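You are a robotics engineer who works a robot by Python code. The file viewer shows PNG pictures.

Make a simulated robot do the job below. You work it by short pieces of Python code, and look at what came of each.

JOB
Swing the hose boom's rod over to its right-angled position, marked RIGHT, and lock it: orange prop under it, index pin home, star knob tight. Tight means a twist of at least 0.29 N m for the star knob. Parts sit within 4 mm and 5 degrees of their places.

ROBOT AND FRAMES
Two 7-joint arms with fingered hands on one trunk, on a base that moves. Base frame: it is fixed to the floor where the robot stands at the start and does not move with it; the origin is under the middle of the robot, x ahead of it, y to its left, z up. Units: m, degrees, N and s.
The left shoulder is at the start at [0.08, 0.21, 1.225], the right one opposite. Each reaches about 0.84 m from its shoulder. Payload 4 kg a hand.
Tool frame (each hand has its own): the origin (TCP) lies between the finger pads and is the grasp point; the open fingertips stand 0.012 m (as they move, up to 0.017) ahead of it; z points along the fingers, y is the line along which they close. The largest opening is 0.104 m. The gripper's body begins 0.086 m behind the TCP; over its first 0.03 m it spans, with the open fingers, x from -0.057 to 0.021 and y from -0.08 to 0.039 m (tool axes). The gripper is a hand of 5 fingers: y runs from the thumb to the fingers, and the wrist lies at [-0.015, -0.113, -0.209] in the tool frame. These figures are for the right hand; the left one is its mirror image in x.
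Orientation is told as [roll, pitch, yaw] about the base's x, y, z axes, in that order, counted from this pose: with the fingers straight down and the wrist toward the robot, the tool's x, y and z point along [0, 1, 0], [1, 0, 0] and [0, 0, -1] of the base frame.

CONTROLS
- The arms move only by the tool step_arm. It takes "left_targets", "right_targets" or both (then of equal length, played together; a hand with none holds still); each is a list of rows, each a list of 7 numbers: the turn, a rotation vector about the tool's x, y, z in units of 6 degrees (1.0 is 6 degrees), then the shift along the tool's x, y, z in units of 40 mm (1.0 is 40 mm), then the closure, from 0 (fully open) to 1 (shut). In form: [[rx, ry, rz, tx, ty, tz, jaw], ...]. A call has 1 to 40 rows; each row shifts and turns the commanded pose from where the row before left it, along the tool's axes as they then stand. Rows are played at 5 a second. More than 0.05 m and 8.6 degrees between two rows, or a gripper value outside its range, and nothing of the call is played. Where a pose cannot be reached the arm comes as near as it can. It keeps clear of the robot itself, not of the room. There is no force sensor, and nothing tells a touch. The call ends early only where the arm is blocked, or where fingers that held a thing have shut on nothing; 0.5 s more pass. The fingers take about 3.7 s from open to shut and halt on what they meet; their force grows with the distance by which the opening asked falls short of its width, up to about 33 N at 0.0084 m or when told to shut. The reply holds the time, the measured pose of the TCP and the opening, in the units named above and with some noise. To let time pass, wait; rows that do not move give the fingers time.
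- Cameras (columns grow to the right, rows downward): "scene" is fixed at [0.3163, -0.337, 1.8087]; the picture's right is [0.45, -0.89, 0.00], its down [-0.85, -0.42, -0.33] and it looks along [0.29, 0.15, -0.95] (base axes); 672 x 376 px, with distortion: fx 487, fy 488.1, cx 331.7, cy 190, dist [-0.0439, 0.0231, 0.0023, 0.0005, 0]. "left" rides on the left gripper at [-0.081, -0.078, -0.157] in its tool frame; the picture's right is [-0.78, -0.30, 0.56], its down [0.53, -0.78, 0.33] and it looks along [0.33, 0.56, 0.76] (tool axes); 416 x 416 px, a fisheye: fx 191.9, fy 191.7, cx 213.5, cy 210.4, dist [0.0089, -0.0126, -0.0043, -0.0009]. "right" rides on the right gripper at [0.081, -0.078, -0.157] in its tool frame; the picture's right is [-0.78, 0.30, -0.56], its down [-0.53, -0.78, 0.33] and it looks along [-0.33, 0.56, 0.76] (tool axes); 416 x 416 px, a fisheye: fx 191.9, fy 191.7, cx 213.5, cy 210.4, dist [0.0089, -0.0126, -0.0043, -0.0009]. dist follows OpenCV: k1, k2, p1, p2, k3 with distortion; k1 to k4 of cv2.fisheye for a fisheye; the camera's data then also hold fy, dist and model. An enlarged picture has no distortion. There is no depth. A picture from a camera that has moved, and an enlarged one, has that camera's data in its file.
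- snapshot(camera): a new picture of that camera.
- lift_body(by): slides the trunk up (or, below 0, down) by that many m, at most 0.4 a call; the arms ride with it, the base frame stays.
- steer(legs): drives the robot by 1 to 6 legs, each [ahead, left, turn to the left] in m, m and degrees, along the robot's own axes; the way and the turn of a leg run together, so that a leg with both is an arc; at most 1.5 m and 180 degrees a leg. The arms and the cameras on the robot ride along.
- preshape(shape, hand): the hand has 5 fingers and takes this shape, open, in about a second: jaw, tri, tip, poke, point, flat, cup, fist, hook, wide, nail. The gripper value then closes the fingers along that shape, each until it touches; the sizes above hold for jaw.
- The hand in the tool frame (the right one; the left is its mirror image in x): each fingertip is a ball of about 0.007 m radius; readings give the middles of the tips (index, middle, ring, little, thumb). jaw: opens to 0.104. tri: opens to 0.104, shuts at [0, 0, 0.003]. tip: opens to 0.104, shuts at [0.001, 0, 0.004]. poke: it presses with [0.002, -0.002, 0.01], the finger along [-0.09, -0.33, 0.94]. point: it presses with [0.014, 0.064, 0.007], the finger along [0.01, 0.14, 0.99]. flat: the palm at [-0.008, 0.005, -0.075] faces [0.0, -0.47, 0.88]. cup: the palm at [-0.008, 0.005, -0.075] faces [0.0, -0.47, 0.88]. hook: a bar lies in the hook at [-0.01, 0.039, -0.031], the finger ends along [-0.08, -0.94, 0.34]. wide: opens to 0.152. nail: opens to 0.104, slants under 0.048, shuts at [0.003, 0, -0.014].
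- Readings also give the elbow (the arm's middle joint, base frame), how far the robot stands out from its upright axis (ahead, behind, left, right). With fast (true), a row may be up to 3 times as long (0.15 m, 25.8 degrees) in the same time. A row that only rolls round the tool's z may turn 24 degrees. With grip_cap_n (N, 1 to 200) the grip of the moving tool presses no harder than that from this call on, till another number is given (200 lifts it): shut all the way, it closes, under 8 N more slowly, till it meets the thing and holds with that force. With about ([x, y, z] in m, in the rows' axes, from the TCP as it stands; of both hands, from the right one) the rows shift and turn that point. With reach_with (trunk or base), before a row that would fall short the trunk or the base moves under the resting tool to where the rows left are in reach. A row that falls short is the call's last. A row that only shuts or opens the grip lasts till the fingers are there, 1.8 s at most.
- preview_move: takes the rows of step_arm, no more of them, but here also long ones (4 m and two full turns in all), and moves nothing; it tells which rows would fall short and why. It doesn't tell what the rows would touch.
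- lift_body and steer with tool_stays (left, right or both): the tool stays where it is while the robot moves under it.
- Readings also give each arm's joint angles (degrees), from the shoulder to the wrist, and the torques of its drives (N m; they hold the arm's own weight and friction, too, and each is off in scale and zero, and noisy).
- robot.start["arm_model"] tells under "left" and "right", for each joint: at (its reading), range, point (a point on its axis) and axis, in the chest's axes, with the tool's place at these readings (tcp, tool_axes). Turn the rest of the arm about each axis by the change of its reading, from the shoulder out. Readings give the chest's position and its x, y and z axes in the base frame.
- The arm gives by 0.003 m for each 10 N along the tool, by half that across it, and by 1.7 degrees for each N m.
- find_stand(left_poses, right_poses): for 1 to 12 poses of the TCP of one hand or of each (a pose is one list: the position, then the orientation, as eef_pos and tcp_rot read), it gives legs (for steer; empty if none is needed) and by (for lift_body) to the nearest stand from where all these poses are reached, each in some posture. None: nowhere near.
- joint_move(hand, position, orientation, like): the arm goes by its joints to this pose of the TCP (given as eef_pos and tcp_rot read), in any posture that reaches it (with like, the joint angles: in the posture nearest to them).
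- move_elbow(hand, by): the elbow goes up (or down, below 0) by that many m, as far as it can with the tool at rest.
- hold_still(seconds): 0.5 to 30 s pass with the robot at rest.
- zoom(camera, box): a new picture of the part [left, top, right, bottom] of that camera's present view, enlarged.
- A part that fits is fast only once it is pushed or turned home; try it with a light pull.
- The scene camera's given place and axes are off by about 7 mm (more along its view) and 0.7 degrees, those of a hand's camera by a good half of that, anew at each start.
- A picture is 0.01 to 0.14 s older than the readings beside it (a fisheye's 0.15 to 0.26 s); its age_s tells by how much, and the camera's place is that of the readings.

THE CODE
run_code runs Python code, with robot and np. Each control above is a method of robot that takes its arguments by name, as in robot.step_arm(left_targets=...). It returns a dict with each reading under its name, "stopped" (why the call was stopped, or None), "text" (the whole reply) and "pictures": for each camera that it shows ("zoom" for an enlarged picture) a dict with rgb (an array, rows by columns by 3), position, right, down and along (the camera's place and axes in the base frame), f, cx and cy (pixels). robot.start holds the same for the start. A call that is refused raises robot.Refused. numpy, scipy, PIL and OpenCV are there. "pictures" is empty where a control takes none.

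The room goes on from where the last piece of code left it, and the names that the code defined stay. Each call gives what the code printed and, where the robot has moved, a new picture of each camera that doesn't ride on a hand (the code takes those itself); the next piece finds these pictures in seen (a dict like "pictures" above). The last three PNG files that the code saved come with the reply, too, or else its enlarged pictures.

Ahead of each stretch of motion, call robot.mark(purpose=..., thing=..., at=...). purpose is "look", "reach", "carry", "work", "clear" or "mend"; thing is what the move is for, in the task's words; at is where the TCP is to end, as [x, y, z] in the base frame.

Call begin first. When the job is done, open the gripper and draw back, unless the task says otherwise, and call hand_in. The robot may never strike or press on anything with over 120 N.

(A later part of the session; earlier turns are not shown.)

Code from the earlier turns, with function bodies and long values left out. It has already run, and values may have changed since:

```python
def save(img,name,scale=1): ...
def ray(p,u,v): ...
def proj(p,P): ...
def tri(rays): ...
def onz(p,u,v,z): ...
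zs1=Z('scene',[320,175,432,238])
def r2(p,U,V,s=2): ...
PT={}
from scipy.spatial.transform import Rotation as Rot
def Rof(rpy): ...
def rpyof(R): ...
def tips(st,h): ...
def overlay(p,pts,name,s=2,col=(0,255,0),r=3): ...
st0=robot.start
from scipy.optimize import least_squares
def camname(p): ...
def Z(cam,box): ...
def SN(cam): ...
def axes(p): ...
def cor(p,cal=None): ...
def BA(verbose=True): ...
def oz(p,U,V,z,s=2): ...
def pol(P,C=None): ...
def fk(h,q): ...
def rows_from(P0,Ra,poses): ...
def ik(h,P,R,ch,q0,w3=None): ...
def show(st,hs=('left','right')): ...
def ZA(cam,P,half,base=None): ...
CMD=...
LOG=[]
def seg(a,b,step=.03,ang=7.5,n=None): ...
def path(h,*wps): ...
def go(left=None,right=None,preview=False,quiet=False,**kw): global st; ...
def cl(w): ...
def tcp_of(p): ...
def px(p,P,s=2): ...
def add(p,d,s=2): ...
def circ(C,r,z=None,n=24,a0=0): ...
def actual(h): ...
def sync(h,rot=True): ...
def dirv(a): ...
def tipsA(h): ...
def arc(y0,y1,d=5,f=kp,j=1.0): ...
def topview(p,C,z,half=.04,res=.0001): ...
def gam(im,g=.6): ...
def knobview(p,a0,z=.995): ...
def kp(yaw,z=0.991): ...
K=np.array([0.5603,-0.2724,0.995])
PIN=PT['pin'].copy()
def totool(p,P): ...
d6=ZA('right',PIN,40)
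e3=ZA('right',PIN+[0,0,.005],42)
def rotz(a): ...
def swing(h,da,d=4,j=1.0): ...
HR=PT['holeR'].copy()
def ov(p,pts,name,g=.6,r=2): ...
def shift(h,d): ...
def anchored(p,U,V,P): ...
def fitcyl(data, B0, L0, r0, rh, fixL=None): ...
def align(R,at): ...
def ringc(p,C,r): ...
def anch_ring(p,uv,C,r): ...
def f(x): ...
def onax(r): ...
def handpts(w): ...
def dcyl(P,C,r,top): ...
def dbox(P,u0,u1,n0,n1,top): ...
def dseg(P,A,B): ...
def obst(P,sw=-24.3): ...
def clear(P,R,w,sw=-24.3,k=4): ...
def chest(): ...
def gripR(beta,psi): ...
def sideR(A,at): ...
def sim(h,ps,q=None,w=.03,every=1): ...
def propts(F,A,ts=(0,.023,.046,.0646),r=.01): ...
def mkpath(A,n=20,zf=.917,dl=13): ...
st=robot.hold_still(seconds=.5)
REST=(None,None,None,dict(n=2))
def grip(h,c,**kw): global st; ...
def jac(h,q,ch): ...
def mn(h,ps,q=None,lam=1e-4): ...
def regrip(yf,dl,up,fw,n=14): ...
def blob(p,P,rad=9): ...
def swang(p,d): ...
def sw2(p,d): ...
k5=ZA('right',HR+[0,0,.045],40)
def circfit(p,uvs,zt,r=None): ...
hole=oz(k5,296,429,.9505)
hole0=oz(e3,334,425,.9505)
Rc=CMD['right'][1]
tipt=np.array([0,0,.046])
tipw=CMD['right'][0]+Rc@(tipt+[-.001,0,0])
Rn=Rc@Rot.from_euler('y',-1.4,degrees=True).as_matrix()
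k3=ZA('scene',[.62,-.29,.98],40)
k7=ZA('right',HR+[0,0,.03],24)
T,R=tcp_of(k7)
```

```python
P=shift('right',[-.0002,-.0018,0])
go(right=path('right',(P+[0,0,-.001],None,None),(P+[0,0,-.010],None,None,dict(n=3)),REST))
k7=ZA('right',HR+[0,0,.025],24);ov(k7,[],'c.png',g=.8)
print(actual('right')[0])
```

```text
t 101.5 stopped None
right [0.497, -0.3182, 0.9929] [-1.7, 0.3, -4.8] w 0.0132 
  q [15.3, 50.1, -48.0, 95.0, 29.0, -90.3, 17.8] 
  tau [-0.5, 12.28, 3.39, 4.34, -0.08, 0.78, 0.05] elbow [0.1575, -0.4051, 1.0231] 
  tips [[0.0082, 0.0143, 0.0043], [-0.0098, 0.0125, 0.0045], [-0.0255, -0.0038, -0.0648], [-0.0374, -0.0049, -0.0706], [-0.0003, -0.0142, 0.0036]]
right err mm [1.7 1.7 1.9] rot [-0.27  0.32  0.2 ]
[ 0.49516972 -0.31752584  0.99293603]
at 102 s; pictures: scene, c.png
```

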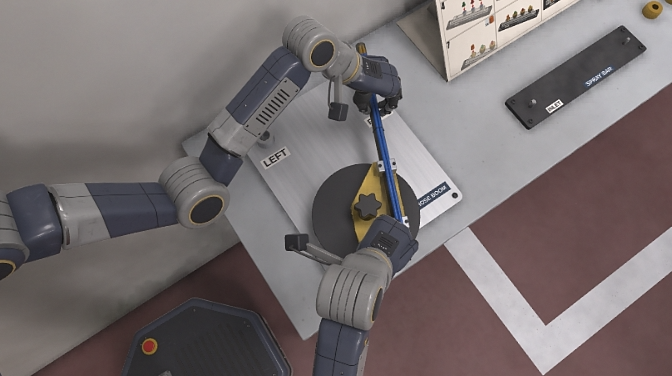

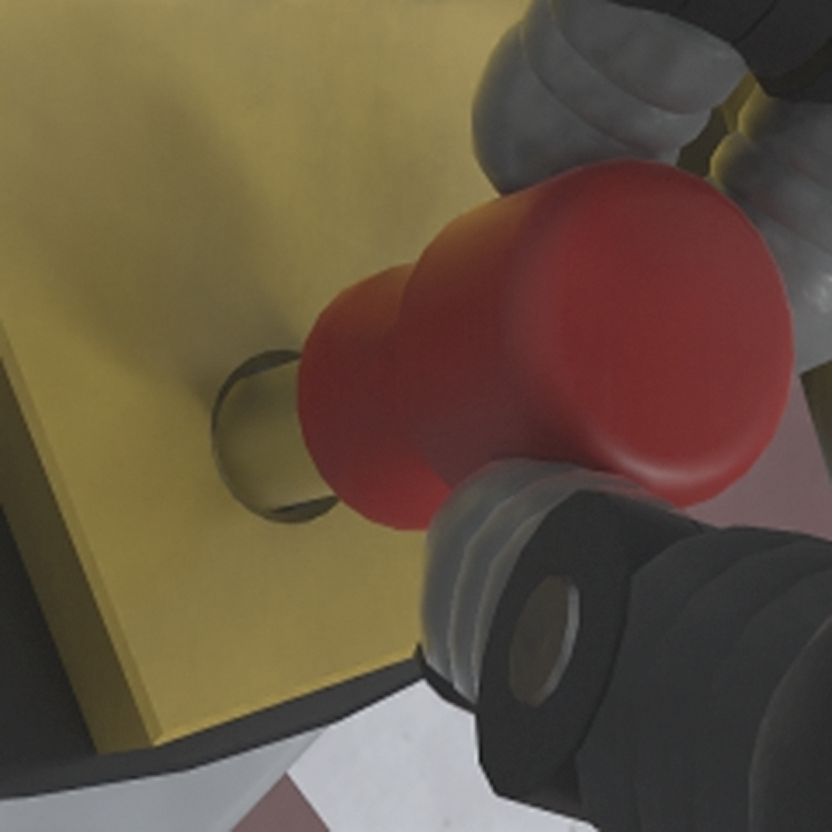

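```python
robot.mark(purpose="work",thing="index pin",at=[HR[0],HR[1],0.975])
go(right=path('right',(CMD['right'][0]+[0,0,-.010],None,None,dict(n=4))))
if st['right_joint torques'][1]>10.5:
    go(right=path('right',(CMD['right'][0]+[0,0,-.009],None,None,dict(n=3)),REST))
k7=ZA('right',HR+[0,0,.022],24);ov(k7,[],'c.png',g=.8)
print(actual('right')[0])
```

```text
t 102.9 stopped None
right [0.4958, -0.3195, 0.9835] [-1.4, 0.4, -4.7] w 0.0132 
  q [15.8, 48.5, -48.7, 94.9, 28.1, -88.9, 17.3] 
  tau [-0.13, 11.72, 3.32, 4.36, -0.12, 0.68, -0.01] elbow [0.1488, -0.4027, 1.0161] 
  tips [[0.0082, 0.0143, 0.0043], [-0.0098, 0.0125, 0.0045], [-0.0255, -0.0038, -0.0648], [-0.0374, -0.0049, -0.0706], [-0.0003, -0.0142, 0.0036]]
right err mm [0.5 0.4 2.5] rot [0.03 0.4  0.3 ]
t 104.0 stopped None
right [0.4966, -0.3191, 0.9746] [-1.4, 0.3, -4.7] w 0.0132 
  q [16.1, 47.4, -49.1, 94.7, 27.4, -87.7, 16.9] 
  tau [-0.15, 11.56, 2.7, 3.58, -0.2, 0.31, -0.04] elbow [0.1489, -0.3993, 1.0132] 
  tips [[0.0082, 0.0143, 0.0043], [-0.0098, 0.0125, 0.0045], [-0.0255, -0.0038, -0.0648], [-0.0374, -0.0049, -0.0706], [-0.0003, -0.0142, 0.0036]]
right err mm [1.3 0.8 2.6] rot [0.03 0.3  0.3 ]
[ 0.49526873 -0.31759994  0.97371963]
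at 104 s; pictures: scene, c.png
```

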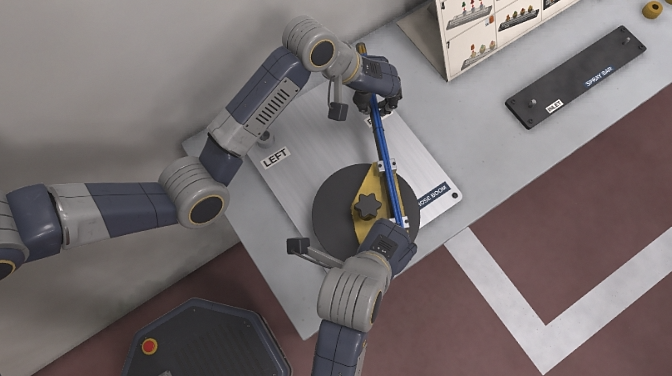

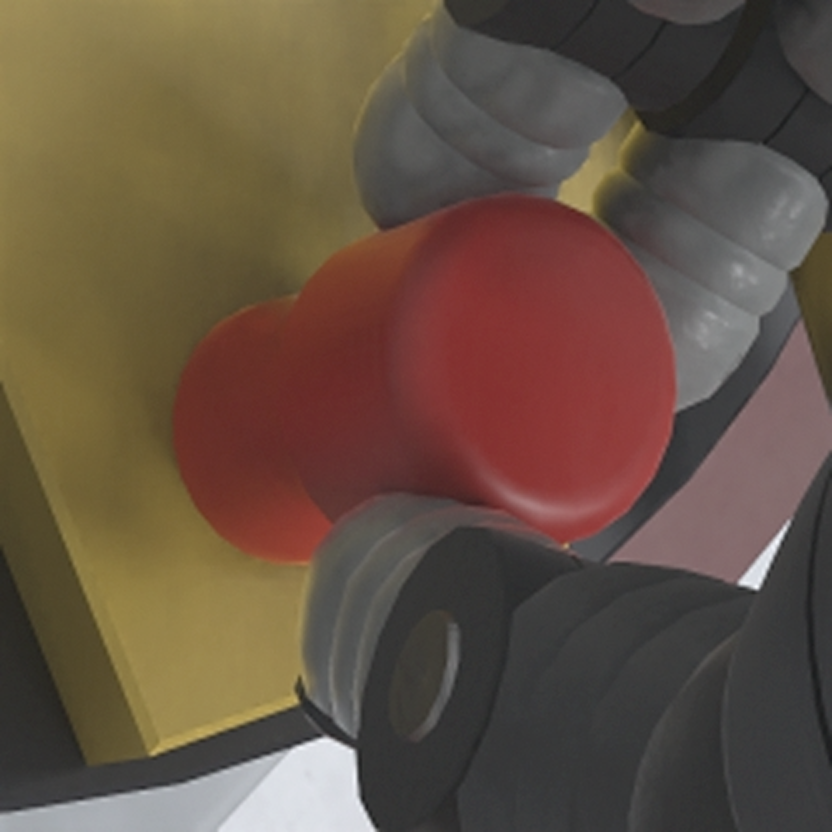

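```python
robot.mark(purpose="clear",thing="index pin",at=[0.42,-0.43,1.085])
st=robot.step_arm(left_targets=[[0,0,0,0,0,0,cl(.046)]],right_targets=[[0,0,0,0,0,0,cl(.038)]]);CMD['left'][2]=cl(.046);CMD['right'][2]=cl(.038)
show(st)
k8=ZA('right',HR+[0,0,.035],40);ov(k8,list(tipsA('right')),'a.png',g=.8)
k9=ZA('left',CMD['left'][0],50);ov(k9,[],'b.png',g=.8)
k3=ZA('scene',K,31);KC=np.array([.5605,-.2724,.991]);save(np.hstack([knobview(zs1,31),knobview(k3,0)]),'c.png')
```

```text
t 105.6 stopped None
left [0.746, -0.1977, 0.9682] [0.0, 0.1, -54.5] w 0.0462 
  q [-2.7, 58.7, 17.0, 54.2, 5.5, -80.3, -33.9] 
  tau [-0.09, 16.02, 0.2, 4.97, 0.52, 0.7, 0.0] elbow [0.4283, -0.0138, 1.0509] 
  tips [[-0.0085, 0.0298, 0.0038], [0.0088, 0.0304, 0.0041], [0.025, -0.0066, -0.0561], [0.0358, -0.0072, -0.0629], [-0.0001, -0.0305, 0.0027]]
right [0.4955, -0.3186, 0.9732] [-1.5, 0.3, -4.8] w 0.0383 
  q [16.1, 47.3, -49.2, 94.7, 27.3, -87.7, 16.9] 
  tau [-0.67, 11.97, 3.12, 4.72, -0.06, 0.7, 0.03] elbow [0.1475, -0.3992, 1.0113] 
  tips [[0.0081, 0.0262, 0.0036], [-0.0084, 0.0263, 0.0046], [-0.0258, -0.0071, -0.0562], [-0.0365, -0.009, -0.0614], [-0.0005, -0.0266, 0.0028]]
at 106 s; pictures: scene, a.png, b.png, c.png
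```

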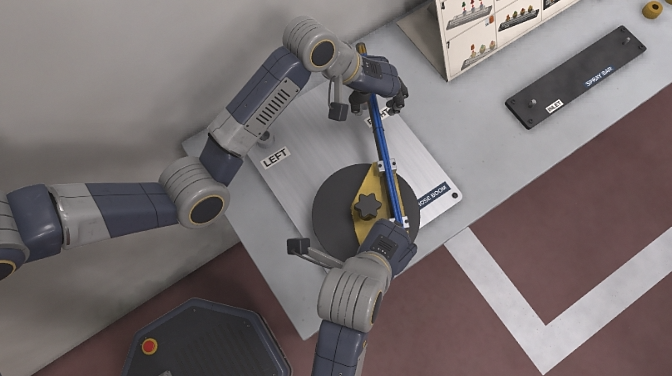

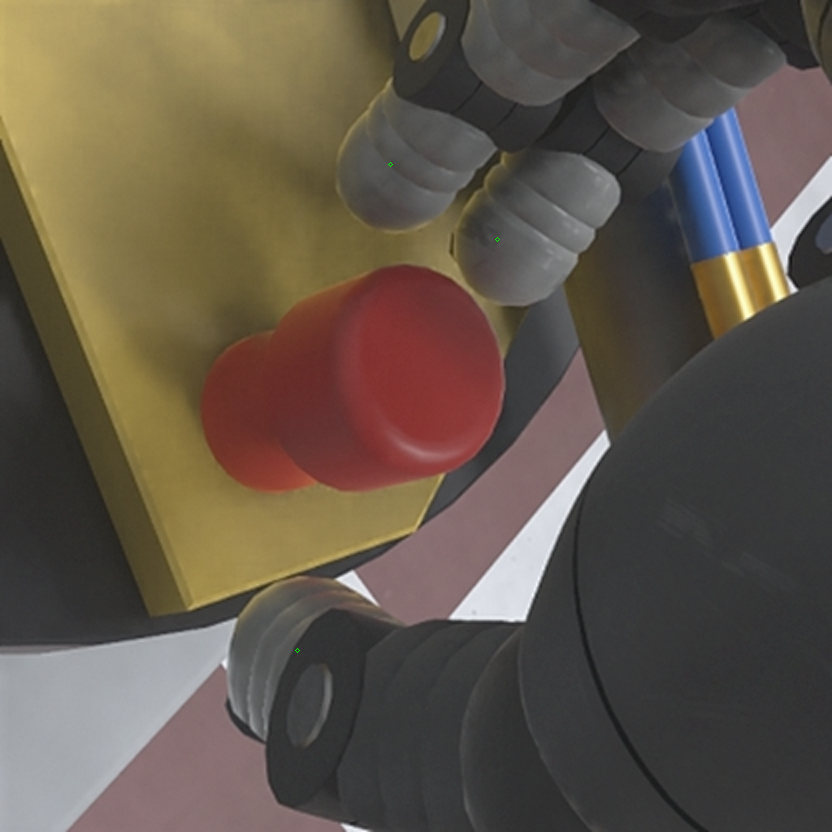

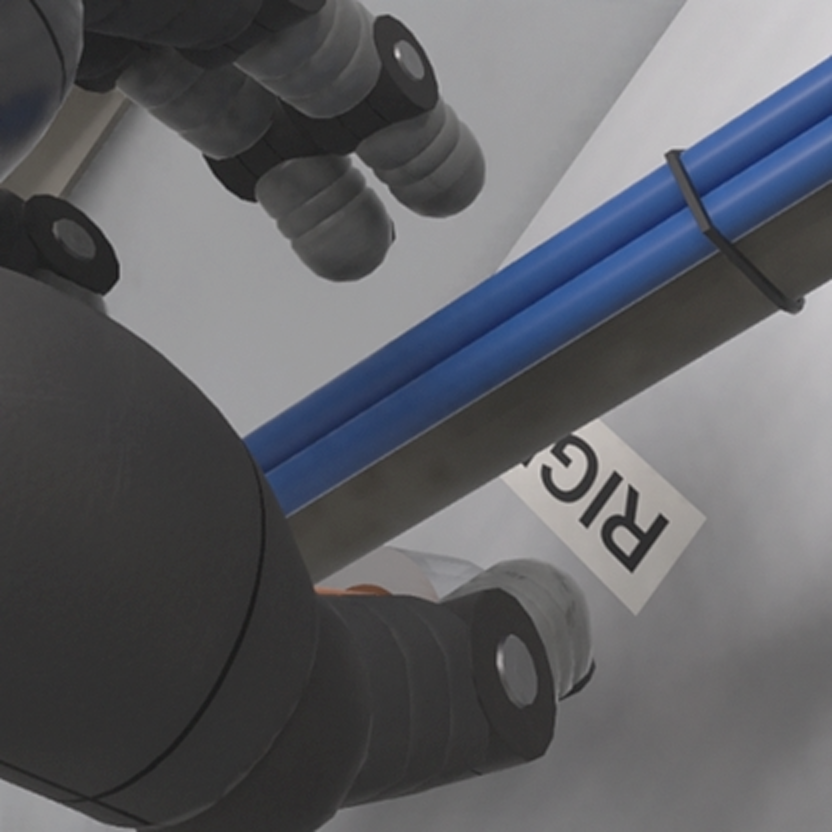

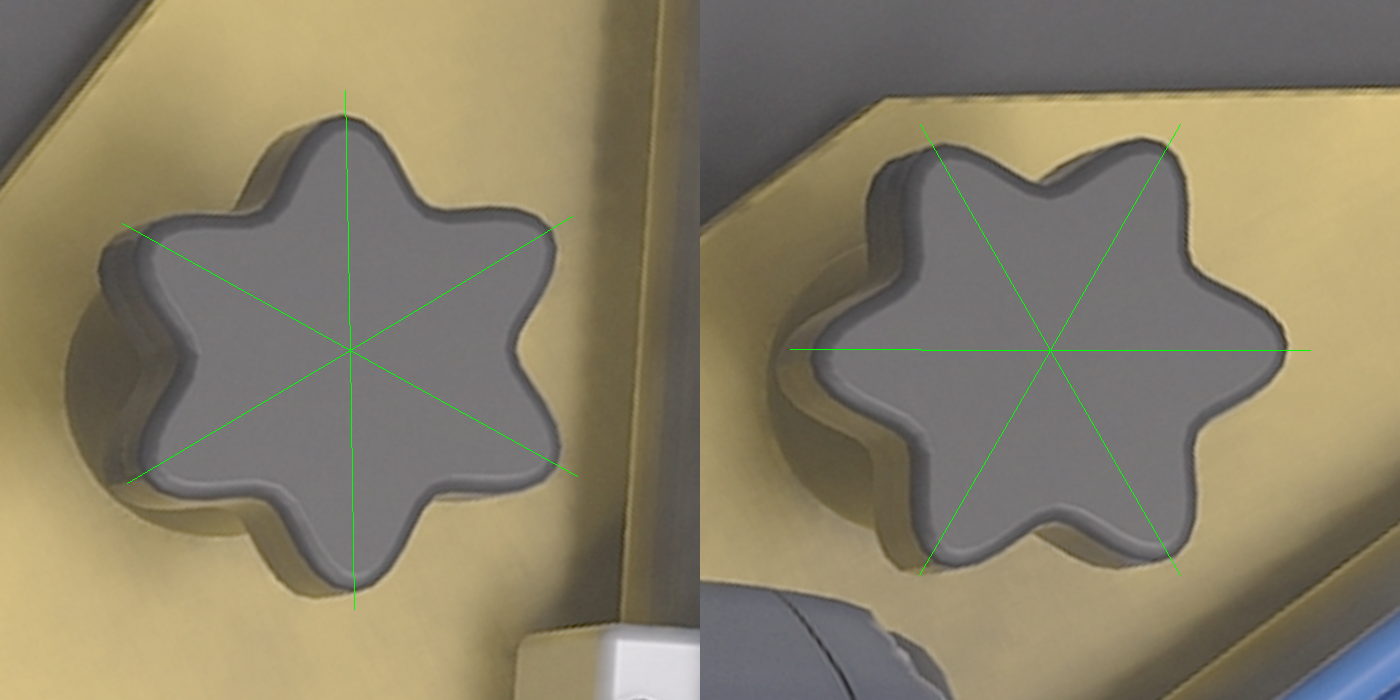

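```python
Pl=CMD['left'][0]=CMD['left'][0]+[-.0015,.001,0];Pr=CMD['right'][0]
def kp(yaw,z=0.9905): 
    P=KC+.0005*dirv(yaw);P[2]=z;return P
robot.mark(purpose="reach",thing="star knob",at=list(kp(-29)))
pr=path('right',(Pr+[0,0,.045],None,None,dict(n=2)),([.41,-.435,1.09],0,cl(.06),dict(n=5)))
pl=path('left',(Pl+[0,0,.042],None,None,dict(n=2)),(Pl+[-.03,-.012,1.03-Pl[2]],None,None,dict(n=1)),(kp(-29,1.028)+[.012,.005,0],-29,cl(.058),dict(n=6)),(kp(-29,1.016),None,None),REST)
go(left=pl,right=pr)
P,R=actual('left');print(P.round(4),rpyof(R).round(2))
c1=ZA('left',KC,42);save(knobview(c1,1),'a.png')
c2=ZA('right',[.53,-.295,.98],45);ov(c2,list(tipsA('left'))+[K],'b.png',g=.8)
c3=ZA('scene',HR+[0,0,.03],31);ov(c3,circ(HR,.011,PIN[2]-.002),'c.png',g=1)
```

```text
t 108.8 stopped None
left [0.5622, -0.2723, 1.0134] [0.0, -0.1, -29.3] w 0.0566 
  q [-29.5, 46.8, 9.3, 87.4, -20.2, -97.3, 13.0] 
  tau [0.04, 13.42, 0.2, 3.64, -0.08, 0.87, -0.06] elbow [0.3259, -0.0522, 1.0043] 
  tips [[-0.0095, 0.0357, 0.0046], [0.009, 0.0357, 0.0037], [0.0247, -0.0069, -0.0552], [0.0359, -0.0086, -0.062], [0.0002, -0.0374, 0.0032]]
right [0.4098, -0.435, 1.0932] [0.1, 0.3, 0.4] w 0.0597 
  q [31.6, 60.0, -33.1, 98.5, 51.0, -105.7, -0.3] 
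  tau [-0.83, 13.08, 2.85, 3.02, 0.18, 0.73, 0.07] elbow [0.1185, -0.4607, 1.0591] 
  tips [[0.0089, 0.0367, 0.0036], [-0.009, 0.0369, 0.0043], [-0.0258, -0.0071, -0.0562], [-0.0365, -0.009, -0.0614], [-0.0003, -0.0383, 0.0031]]
left err mm [ 1.3  0.3 -2.6] rot [-0.05 -0.09 -0.3 ]
right err mm [-0.2  0.   3.2] rot [0.1 0.3 0.4]
[ 0.5615 -0.274   1.0138] [  0.07  -0.18 -29.21]
at 109 s; pictures: scene, a.png, b.png, c.png
```

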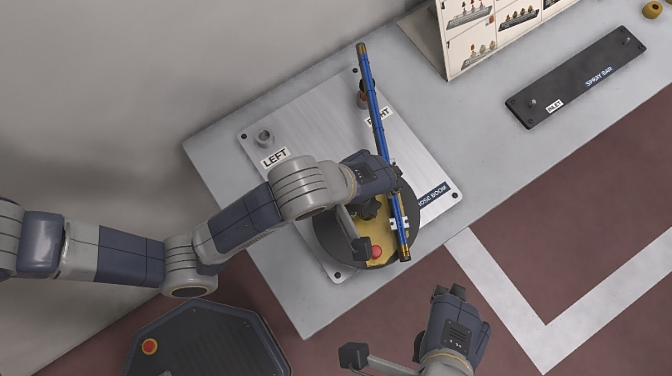

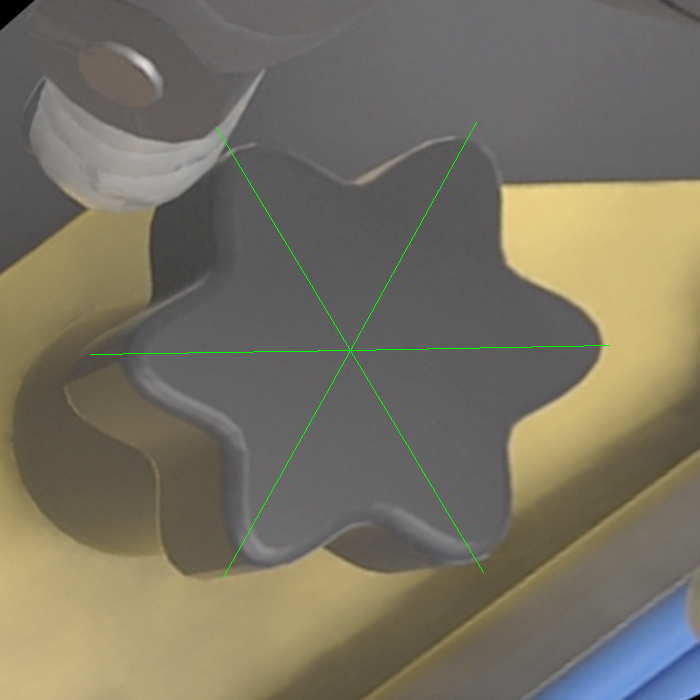

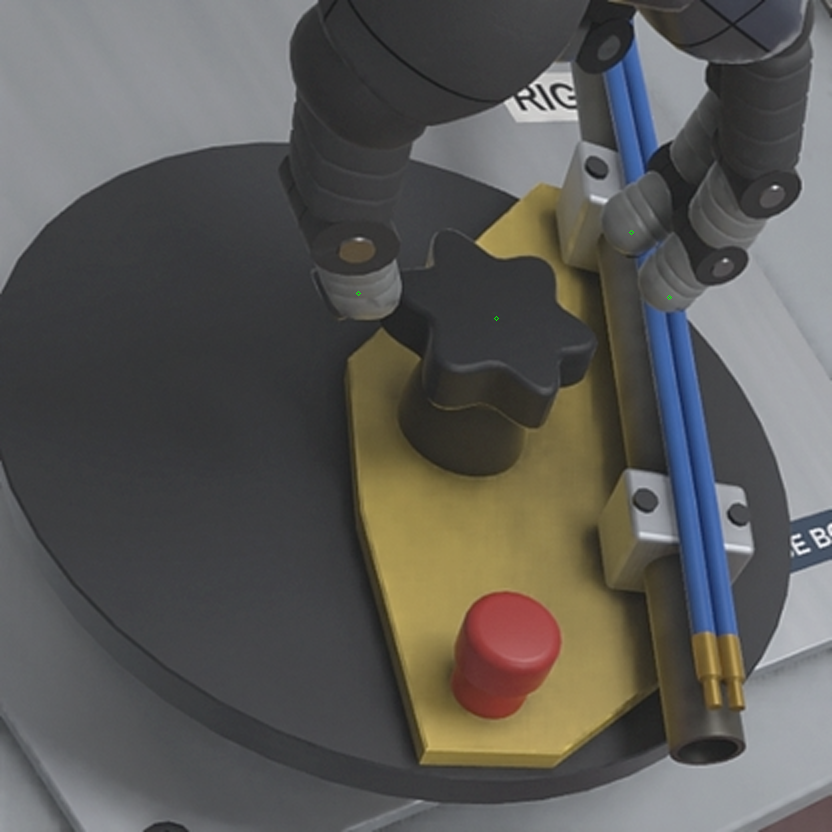

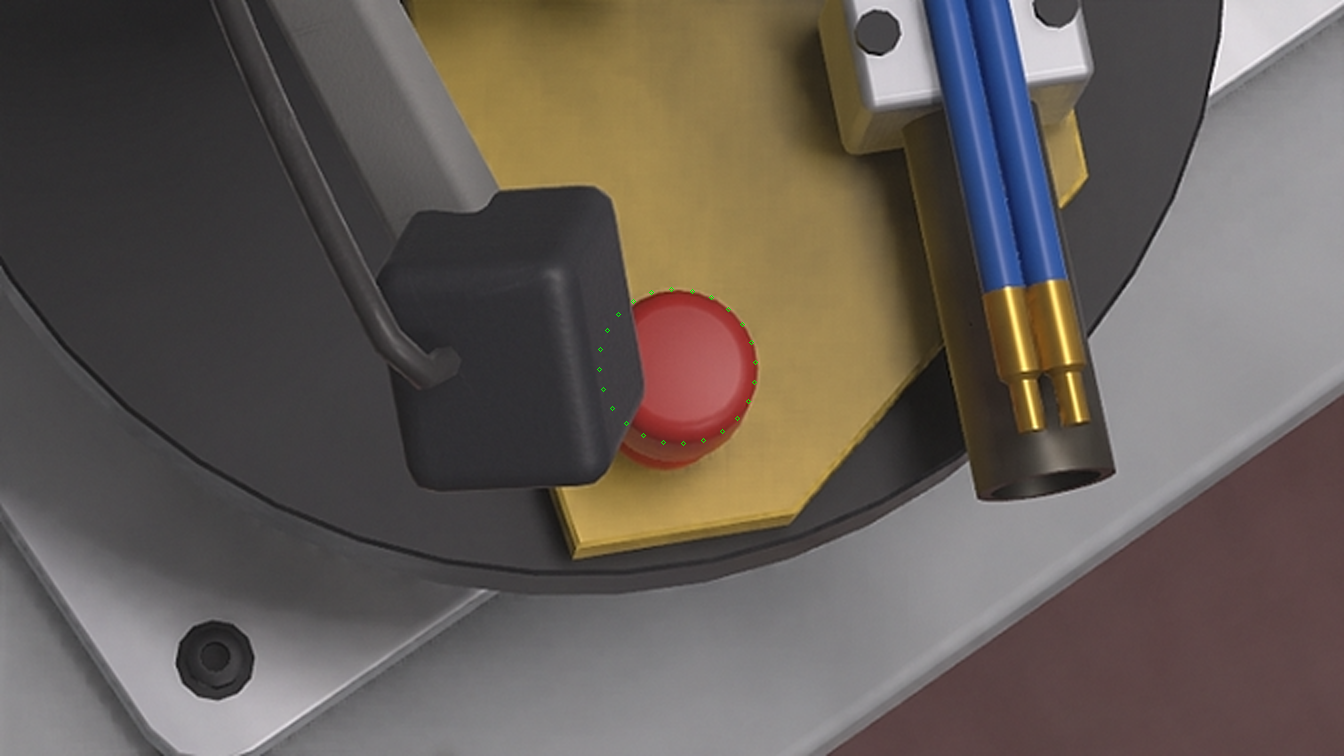

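```python
CMD['left'][0]=np.array([.5603,-.2738,1.0138])
go(left=path('left',(kp(-29),-29,cl(.053),dict(n=3))))
LF=list(LOG)
go(left=path('left',(None,None,1.0)),grip_cap_n=33)
robot.mark(purpose="work",thing="star knob",at=list(kp(-125)))
go(left=arc(-29,-99,7)+arc(-99,-99))
def feats(s):
    q=np.array(s['left_joint angles']);ch=(np.array(s['chest position']),np.array(s['chest axes']).T)
    p,r,J,pts=jac('left',q,ch);ax=J[3:].T;up=np.array([0,0,1.])
    Ps=[(pts[3],3),(pts[4],4),(pts[5],4),(p+r@[.015,-.06,-.139],6),(p,7),(p+r@[-.081,-.078,-.157],7)]
    return np.array([[ax[i]@np.cross(P-pts[i],up) if i<k else 0 for P,k in Ps] for i in range(7)]),J
free=[s for c,s in LF if s['left_width']>.036]+[st0]
F=np.array([feats(s)[0] for s in free]);Tq=np.array([s['left_joint torques'] for s in free]);print(len(free))
sg=np.array([.2,.35,.2,.25,.05,.06,.04])
def gm(x,F): return (F@x[:6])*(1+x[6:13])+x[13:20]
s_=least_squares(lambda x:np.r_[((gm(x,F)-Tq)/sg).ravel(),x[6:13]/.04,x[13:]/sg/1.5,x[:6]/50],np.zeros(20));GX=s_.x
print(GX.round(2),(gm(GX,F)-Tq).std(0).round(3))
def wrench(s):
    f,J=feats(s);r=(np.array(s['left_joint torques'])-gm(GX,f))/(1+GX[6:13]);A=J.T/sg[:,None]
    w=np.linalg.lstsq(A,r/sg,rcond=None)[0];sd=np.sqrt(np.diag(np.linalg.inv(A.T@A)));return w,sd
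for c,s in LOG[1:6]+LOG[-3:]:
    w,sd=wrench(s);print(s['left_tcp_rot'][2],w.round(2),sd.round(2))
c4=ZA('left',KC,42);save(knobview(c4,1-70),'a.png')
```

```text
t 109.9 stopped None
left [0.5617, -0.2713, 0.9916] [0.0, -0.1, -29.3] w 0.0509 
  q [-29.7, 43.4, 9.6, 87.5, -19.6, -94.2, 13.9] 
  tau [-0.09, 13.08, 0.07, 3.9, -0.15, 0.93, 0.03] elbow [0.3225, -0.0396, 0.9916] 
  tips [[-0.0095, 0.033, 0.0035], [0.0094, 0.0341, 0.0029], [0.0252, -0.007, -0.0567], [0.0371, -0.0081, -0.0619], [-0.0007, -0.0314, 0.0026]]
left err mm [0.8 1.3 1.1] rot [-0.05 -0.09 -0.3 ]
t 111.4 stopped None
left [0.5621, -0.2718, 0.9916] [-0.1, -0.2, -29.3] w 0.0324 
  q [-29.7, 43.4, 9.6, 87.5, -19.6, -94.1, 14.0] 
  tau [-0.16, 12.95, 0.14, 4.11, -0.12, 0.4, -0.05] elbow [0.3225, -0.0396, 0.9916] 
  tips [[-0.0095, 0.0251, 0.0042], [0.0087, 0.0244, 0.0041], [0.0251, -0.0085, -0.0613], [0.0359, -0.0076, -0.0664], [0.0002, -0.0241, 0.0035]]
left err mm [1.2 0.8 1.1] rot [-0.18 -0.13 -0.3 ]
t 113.8 stopped None
left [0.5607, -0.2731, 0.9911] [0.0, -0.1, -99.0] w 0.0307 
  q [-13.8, 52.0, 10.5, 71.5, 24.8, -103.1, -52.6] 
  tau [0.78, 16.96, 1.65, 6.29, 0.84, 0.93, 0.0] elbow [0.3849, -0.0345, 1.0245] 
  tips [[-0.0097, 0.0239, 0.0043], [0.0087, 0.0244, 0.0041], [0.0251, -0.0036, -0.0655], [0.0367, -0.0045, -0.0706], [0.0002, -0.0241, 0.0035]]
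left err mm [0.4 0.8 0.1] rot [-0.1   0.02 -0.  ]
16
[ 1.466e+01  9.540e+00 -3.330e+00  2.001e+01 -2.320e+00  8.900e-01
 -0.000e+00 -0.000e+00  2.000e-02 -0.000e+00 -2.000e-02  1.000e-02
 -0.000e+00 -9.000e-02  7.700e-01  1.030e+00 -4.800e-01  4.000e-02
  1.000e-02 -4.000e-02] [0.196 0.384 0.157 0.24  0.031 0.051 0.03 ]
-119.2 [ 2.1  -1.22  0.91  0.33  0.36 -0.24] [1.51 1.15 0.66 0.27 0.3  0.22]
-119.2 [ 1.09  2.59 -0.28 -0.09  0.07 -0.04] [1.51 1.14 0.66 0.27 0.3  0.22]
-107.5 [ 0.06  3.48 -1.97 -0.35 -0.5   0.41] [1.39 1.06 0.69 0.26 0.28 0.2 ]
-71.1 [ 2.86 -0.74 -3.4   0.25 -0.    0.09] [1.13 1.   0.8  0.27 0.25 0.12]
-29.2 [ 3.01 -1.59 -3.58  0.45  0.17  0.26] [0.93 1.14 0.83 0.27 0.25 0.08]
-29.3 [ 0.99 -1.64  0.37  0.31  0.17  0.11] [0.93 1.14 0.83 0.27 0.24 0.08]
-29.3 [-0.53  0.22  1.44  0.36  0.34  0.05] [0.93 1.14 0.83 0.27 0.24 0.08]
-99.0 [-0.98  3.02  5.08 -0.49 -0.5   0.37] [1.31 1.02 0.72 0.26 0.26 0.18]
at 114 s; pictures: scene, a.png
```

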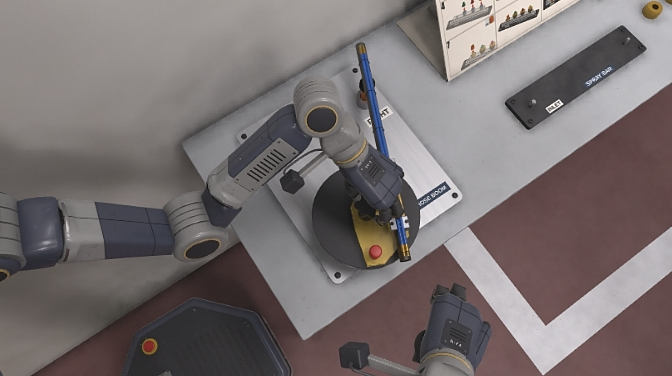

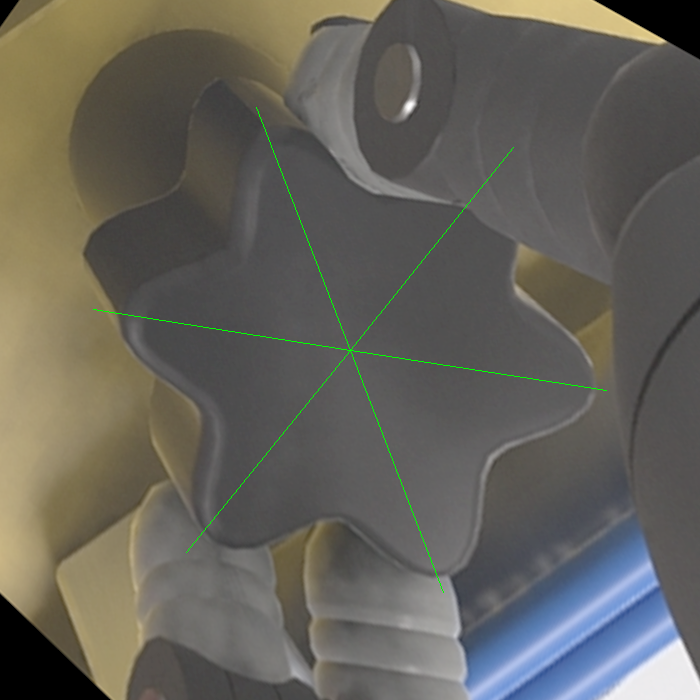

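```python
def wrench(s,tau=None,n=1):
    f,J=feats(s);r=((np.array(s['left_joint torques']) if tau is None else tau)-gm(GX,f))/(1+GX[6:13]);A=J.T/sg[:,None]
    R=Rof(s['left_tcp_rot']);A=np.vstack([A,np.r_[0,0,0,R[:,0]]/.15,np.r_[0,0,0,R[:,1]]/.06])
    w=np.linalg.lstsq(A,np.r_[r/sg,0,0],rcond=None)[0];sd=np.sqrt(np.diag(np.linalg.inv(A.T@A)));return w,sd
for c,s in LOG[1:6]+LOG[-3:]:
    w,sd=wrench(s);print(s['left_tcp_rot'][2],w.round(2),sd[5].round(2))
def kp(yaw,z=0.9897): 
    P=KC+.0005*dirv(yaw);P[2]=z;return P
ims=[]
def step(y0,y1,d=5):
    go(left=arc(y0,y1,d)+arc(y1,y1),quiet=True);w,sd=wrench(st)
    print(y1,st['left_tcp_rot'],st['left_joint angles'],st['left_joint torques'][4:],w.round(2),[st['left_fingertips'][i] for i in(0,1,4)])
    ims.append(knobview(ZA('left',KC,42),y1+30));return w[5]
tz=step(-99,-119)
if tz>-.4: tz=step(-119,-129)
save(np.hstack(ims),'a.png')
```

```text
-119.2 [0.3  0.11 0.51 0.01 0.   0.02] 0.06
-119.2 [ 0.99  2.55 -0.17 -0.06  0.04 -0.03] 0.06
-107.5 [ 2.37  1.89 -1.48  0.03 -0.03  0.09] 0.06
-71.1 [ 2.89 -0.34 -3.74  0.11  0.    0.06] 0.06
-29.2 [ 2.23  0.11 -4.19  0.03 -0.03  0.14] 0.05
-29.3 [ 0.37 -0.5  -0.1   0.03 -0.    0.04] 0.05
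-29.3 [-1.51  1.49  0.73  0.04  0.06 -0.  ] 0.05
-99.0 [ 1.44  1.25  5.82 -0.04 -0.01  0.04] 0.06
-119 [0.0, -0.3, -119.1] [-10.7, 58.3, 8.3, 58.7, 31.7, -108.4, -70.2] [0.87, 0.8, -0.17] [ 3.42  0.47  4.61 -0.08  0.05 -0.12] [[-0.0104, 0.0248, 0.004], [0.0087, 0.0244, 0.0041], [-0.0017, -0.0239, 0.0014]]
-129 [0.0, -0.3, -129.1] [-9.7, 61.9, 6.6, 51.5, 33.9, -110.7, -79.1] [0.73, 0.7, -0.12] [ 3.74 -0.06  4.67  0.05 -0.02 -0.05] [[-0.0092, 0.0252, 0.0043], [0.0087, 0.0244, 0.0041], [-0.0017, -0.0239, 0.0014]]
at 116 s; pictures: scene, a.png
```

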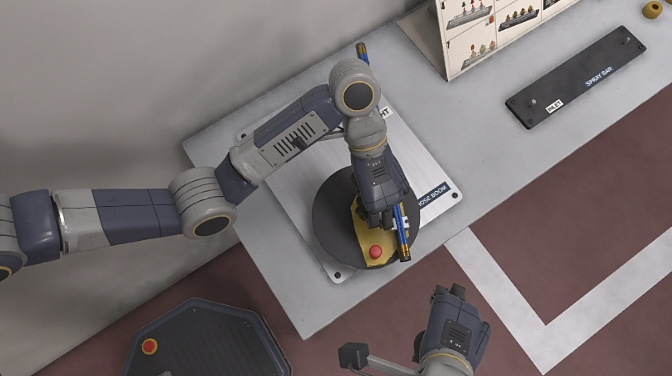

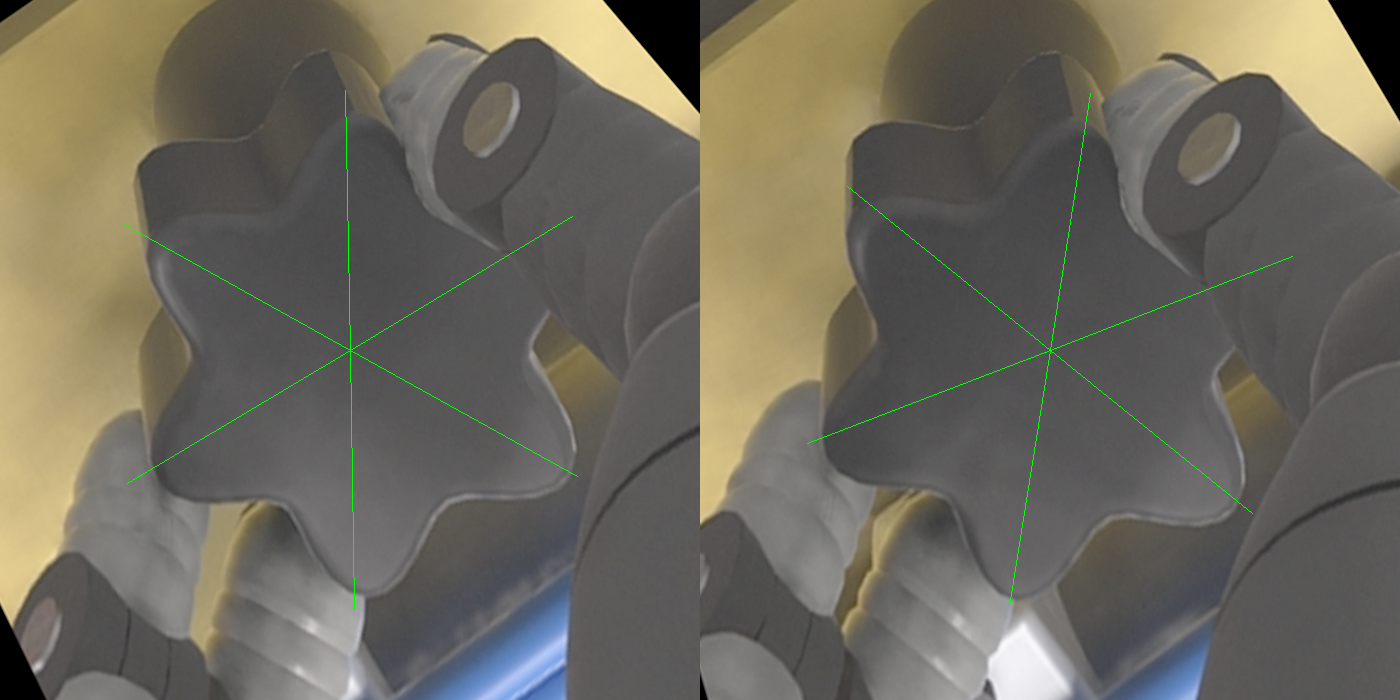

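```python
ims=[]
KC=KC+[-.0004,0,0]
def kp(yaw,z=0.989): 
    P=KC+.0005*dirv(yaw);P[2]=z;return P
tz=step(-129,-139)
if tz>-.4: tz=step(-139,-149)
save(np.hstack(ims),'a.png');print(st['text'])
```

```text
-139 [0.0, -0.1, -139.1] [-9.1, 65.7, 4.6, 43.8, 35.4, -112.9, -88.0] [0.86, 0.69, -0.16] [ 4.24 -0.79  4.24 -0.07  0.08 -0.05] [[-0.0092, 0.0252, 0.0043], [0.0087, 0.0244, 0.0041], [-0.0017, -0.0239, 0.0014]]
-149 [0.3, -0.1, -148.9] [-8.9, 69.7, 2.3, 36.0, 36.2, -114.6, -97.3] [0.51, 0.03, -0.22] [ 4.4   1.23  3.66 -0.05  0.07 -0.18] [[-0.0092, 0.0252, 0.0043], [0.0087, 0.0244, 0.0041], [-0.0018, -0.0232, 0.0021]]
t: 118.0
left_eef_pos: [0.5609, -0.2728, 0.9922]
left_tcp_rot: [0.3, -0.1, -148.9]
left_width: 0.0306
left_shape: tri
left_fingertips: [[-0.0092, 0.0252, 0.0043], [0.0087, 0.0244, 0.0041], [0.0251, -0.0036, -0.0655], [0.0367, -0.0045, -0.0706], [-0.0018, -0.0232, 0.0021]]
left_joint angles: [-8.9, 69.7, 2.3, 36.0, 36.2, -114.6, -97.3]
left_joint torques: [1.93, 18.62, 1.97, 5.58, 0.51, 0.03, -0.22]
left_elbow: [0.4388, -0.0497, 1.1028]
right_eef_pos: [0.4096, -0.4352, 1.0932]
right_tcp_rot: [0.1, 0.3, 0.4]
right_width: 0.0597
right_shape: tri
right_fingertips: [[0.0089, 0.0367, 0.0036], [-0.009, 0.0369, 0.0043], [-0.0258, -0.0071, -0.0562], [-0.0365, -0.009, -0.0614], [-0.0003, -0.0383, 0.0031]]
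right_joint angles: [31.6, 60.0, -33.1, 98.6, 51.0, -105.7, -0.3]
right_joint torques: [-0.6, 12.79, 3.07, 2.91, 0.2, 0.73, 0.03]
right_elbow: [0.1185, -0.4607, 1.0591]
left joints allow a turn about the tool's z of: [20.0, -230.0]
trunk travel left (down, up): [-0.6, 0.24]
robot x, y, heading: [0.0506, -0.012, -30.7]
stands out: [0.688, 0.27, 0.282, 0.422]
chest position: [0.0543, -0.017, 1.2249]
chest axes: [[0.8613, -0.5082, -0.0033], [0.5082, 0.8613, 0.0011], [0.0023, -0.0026, 1.0]]
at 118 s; pictures: scene, a.png
```

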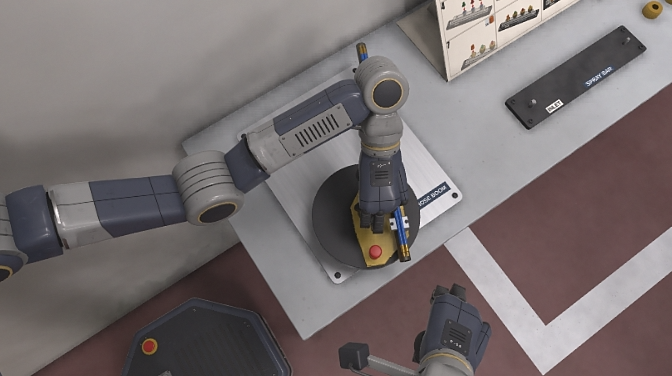

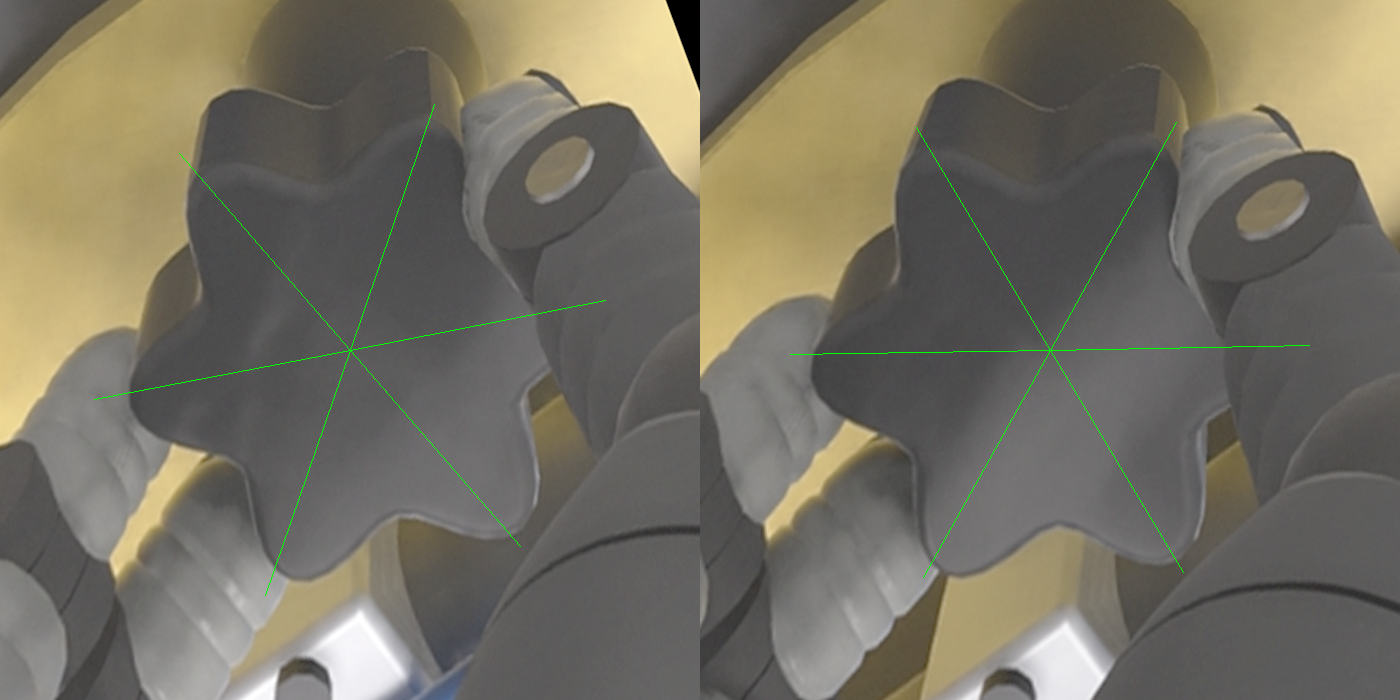

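```python
grip('left',cl(.058));w,sd=wrench(st);print('free',w.round(2))
KC=np.array([.5603,-.2724,.991])
ys=np.linspace(-149,-28,16)[1:];zs=.9895+.016*np.minimum(1,np.minimum(np.arange(1,16)/3,np.arange(14,-1,-1)/2))
if st['left_width']>.054:
    ps=[(kp(y,z),Rof([0,0,y]),cl(.058 if i<13 else .054)) for i,(y,z) in enumerate(zip(ys,zs))]
    go(left=ps+[ps[-1]]*2);w,sd=wrench(st);print('free',w.round(2))
P,R=actual('left');print(P.round(4))
c1=ZA('left',KC,46);save(knobview(c1,2),'a.png')
c2=ZA('right',KC,30);ov(c2,[],'b.png',g=.8)
```

```text
t 119.5 stopped None
left [0.5618, -0.2719, 0.9924] [0.4, 0.1, -149.1] w 0.0589 
  q [-8.9, 70.0, 2.3, 35.8, 36.1, -114.8, -97.4] 
  tau [-0.02, 15.74, 1.74, 4.54, 0.78, -0.13, 0.02] elbow [0.4391, -0.0503, 1.1014] 
  tips [[-0.0094, 0.0358, 0.0049], [0.0088, 0.0364, 0.0036], [0.0259, -0.006, -0.0572], [0.0371, -0.0078, -0.0638], [-0.0008, -0.038, 0.0035]]
free [-0.1   0.11 -0.43 -0.05  0.05  0.04]
t 123.1 stopped None
left [0.5632, -0.2703, 0.9918] [-0.1, -0.2, -27.8] w 0.0538 
  q [-29.5, 43.5, 9.3, 87.2, -20.2, -94.3, 15.5] 
  tau [0.2, 13.23, 0.08, 4.1, -0.07, 0.82, -0.07] elbow [0.3206, -0.0425, 0.993] 
  tips [[-0.0086, 0.0351, 0.0042], [0.0088, 0.0337, 0.0041], [0.0244, -0.0067, -0.055], [0.0365, -0.0076, -0.0617], [-0.0002, -0.0349, 0.003]]
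left err mm [2.5 2.3 2.3] rot [-0.18 -0.13  0.2 ]
free [ 0.3   0.08  0.48  0.03  0.11 -0.1 ]
[ 0.5626 -0.2726  0.9904]
at 123 s; pictures: scene, a.png, b.png
```

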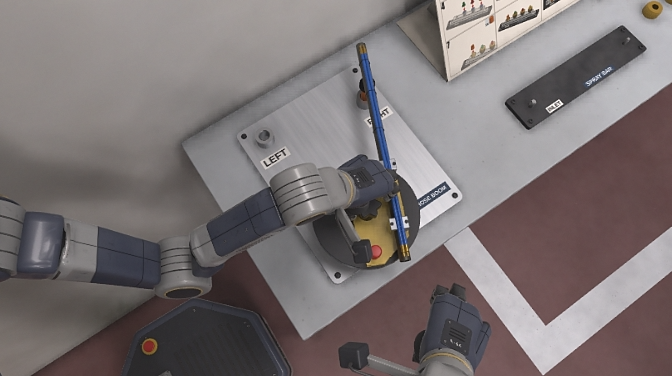

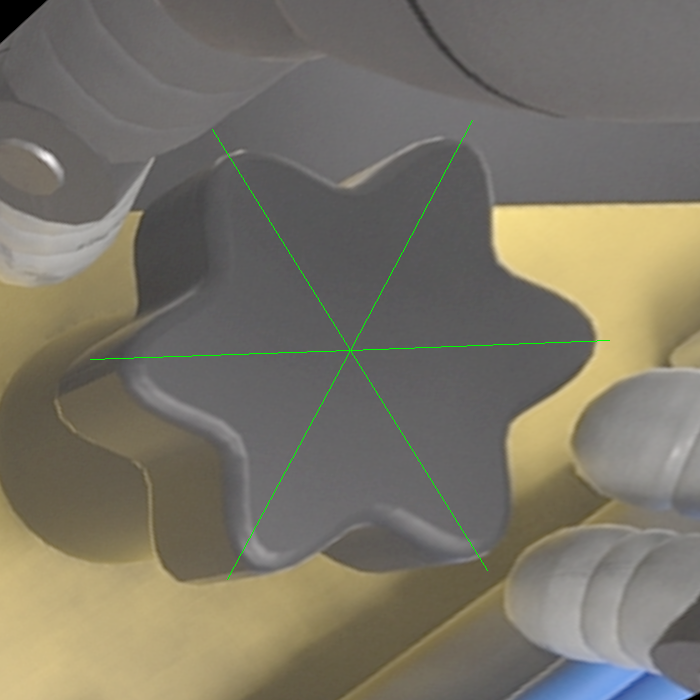

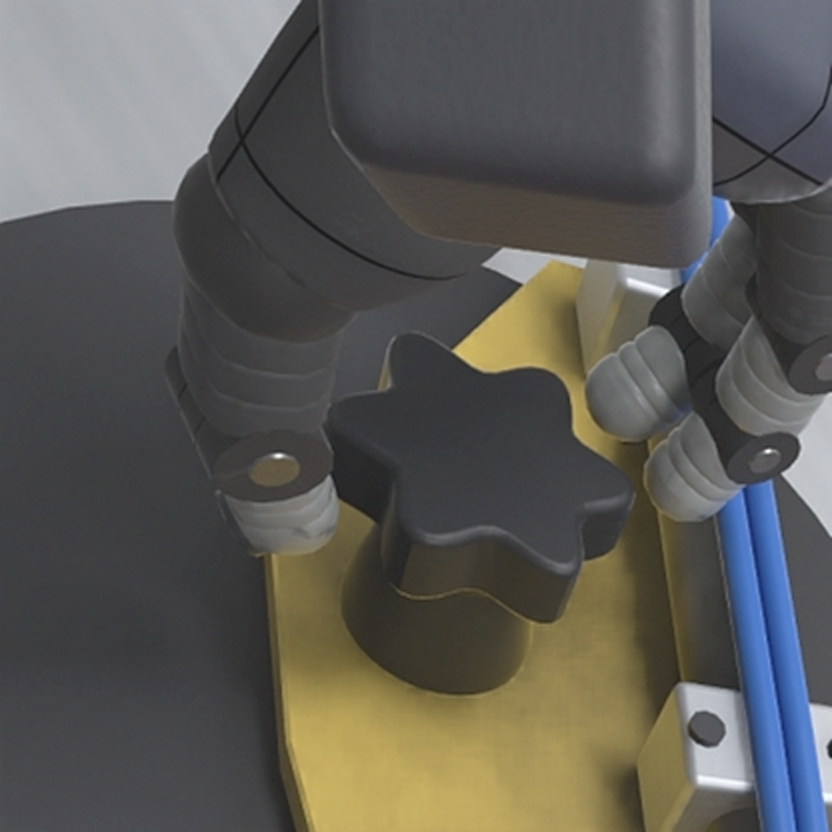

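```python
CMD['left'][0]=CMD['left'][0]+[.0012,.0003,.001]
go(left=path('left',(kp(-27.5),-27.5,cl(.048)),(None,None,1.0)),quiet=True);print(wrench(st)[0].round(2))
robot.mark(purpose="work",thing="star knob",at=list(kp(-80)))
ims=[];y=-27.5
for i in range(3):
    tz=step(y,y-12,4);y-=12
    if tz<-.38: break
save(np.hstack(ims),'a.png',.75)
```

```text
[-1.72  1.42  0.13  0.03 -0.02  0.03]
-39.5 [-0.1, 0.0, -38.8] [-27.0, 43.1, 9.8, 88.0, -12.3, -93.3, 4.5] [0.68, 1.64, -0.14] [ 0.44 -2.62  2.81 -0.04  0.04 -0.35] [[-0.0095, 0.0247, 0.0034], [0.0095, 0.0241, 0.003], [-0.0037, -0.0236, 0.0018]]
-51.5 [-0.1, 0.1, -50.8] [-24.1, 43.5, 10.5, 87.5, -3.5, -93.4, -7.5] [0.9, 1.18, -0.3] [-0.63 -1.15  3.43  0.03  0.05 -0.49] [[-0.0095, 0.0247, 0.0034], [0.0102, 0.0238, 0.0042], [-0.0044, -0.024, 0.0036]]
at 127 s; pictures: scene, a.png
```

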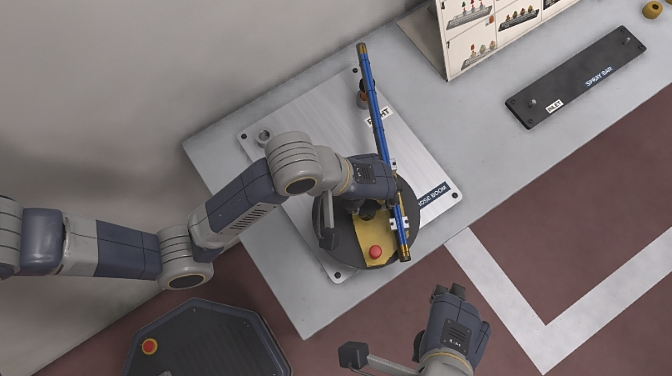

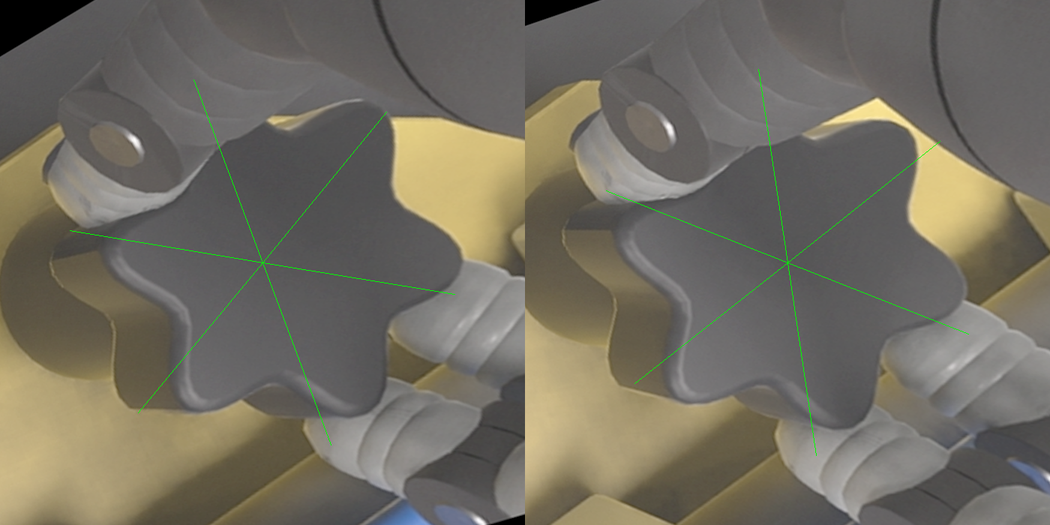

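```python
ims=[]
tz=step(y,y-7,3.5);y-=7
taus=[st['left_joint torques']]
st=robot.hold_still(seconds=.5);taus.append(st['left_joint torques'])
print(np.array(taus),wrench(st,np.mean(taus,0))[0].round(2),st['left_tcp_rot'])
f,J=feats(st);r=(np.mean(taus,0)-gm(GX,f))/(1+GX[6:13]);print('no prior',np.linalg.lstsq(J.T/sg[:,None],r/sg,rcond=None)[0].round(2))
save(np.hstack([knobview(ZA('left',KC,42),-17),knobview(ZA('right',KC,25),-17)]),'a.png')
```

```text
-58.5 [-0.2, -0.1, -58.1] [-22.7, 43.8, 10.7, 86.8, 1.8, -93.9, -14.2] [-0.59, 2.21, -0.36] [ 7.58  0.02  3.04  0.02  0.08 -0.31] [[-0.0105, 0.0141, 0.0023], [0.0099, 0.0194, 0.0032], [-0.0022, -0.0221, 0.0028]]
[[ 3.03 15.89  1.38  4.9  -0.59  2.21 -0.36]
 [ 3.52 14.83  1.66  4.67 -0.9   2.81 -0.35]] [ 8.97 -0.9   1.78 -0.03  0.04 -0.27] [-0.1, -0.1, -58.6]
no prior [10.13 -1.38  2.07  0.08  0.32 -0.39]
at 128 s; pictures: scene, a.png
```

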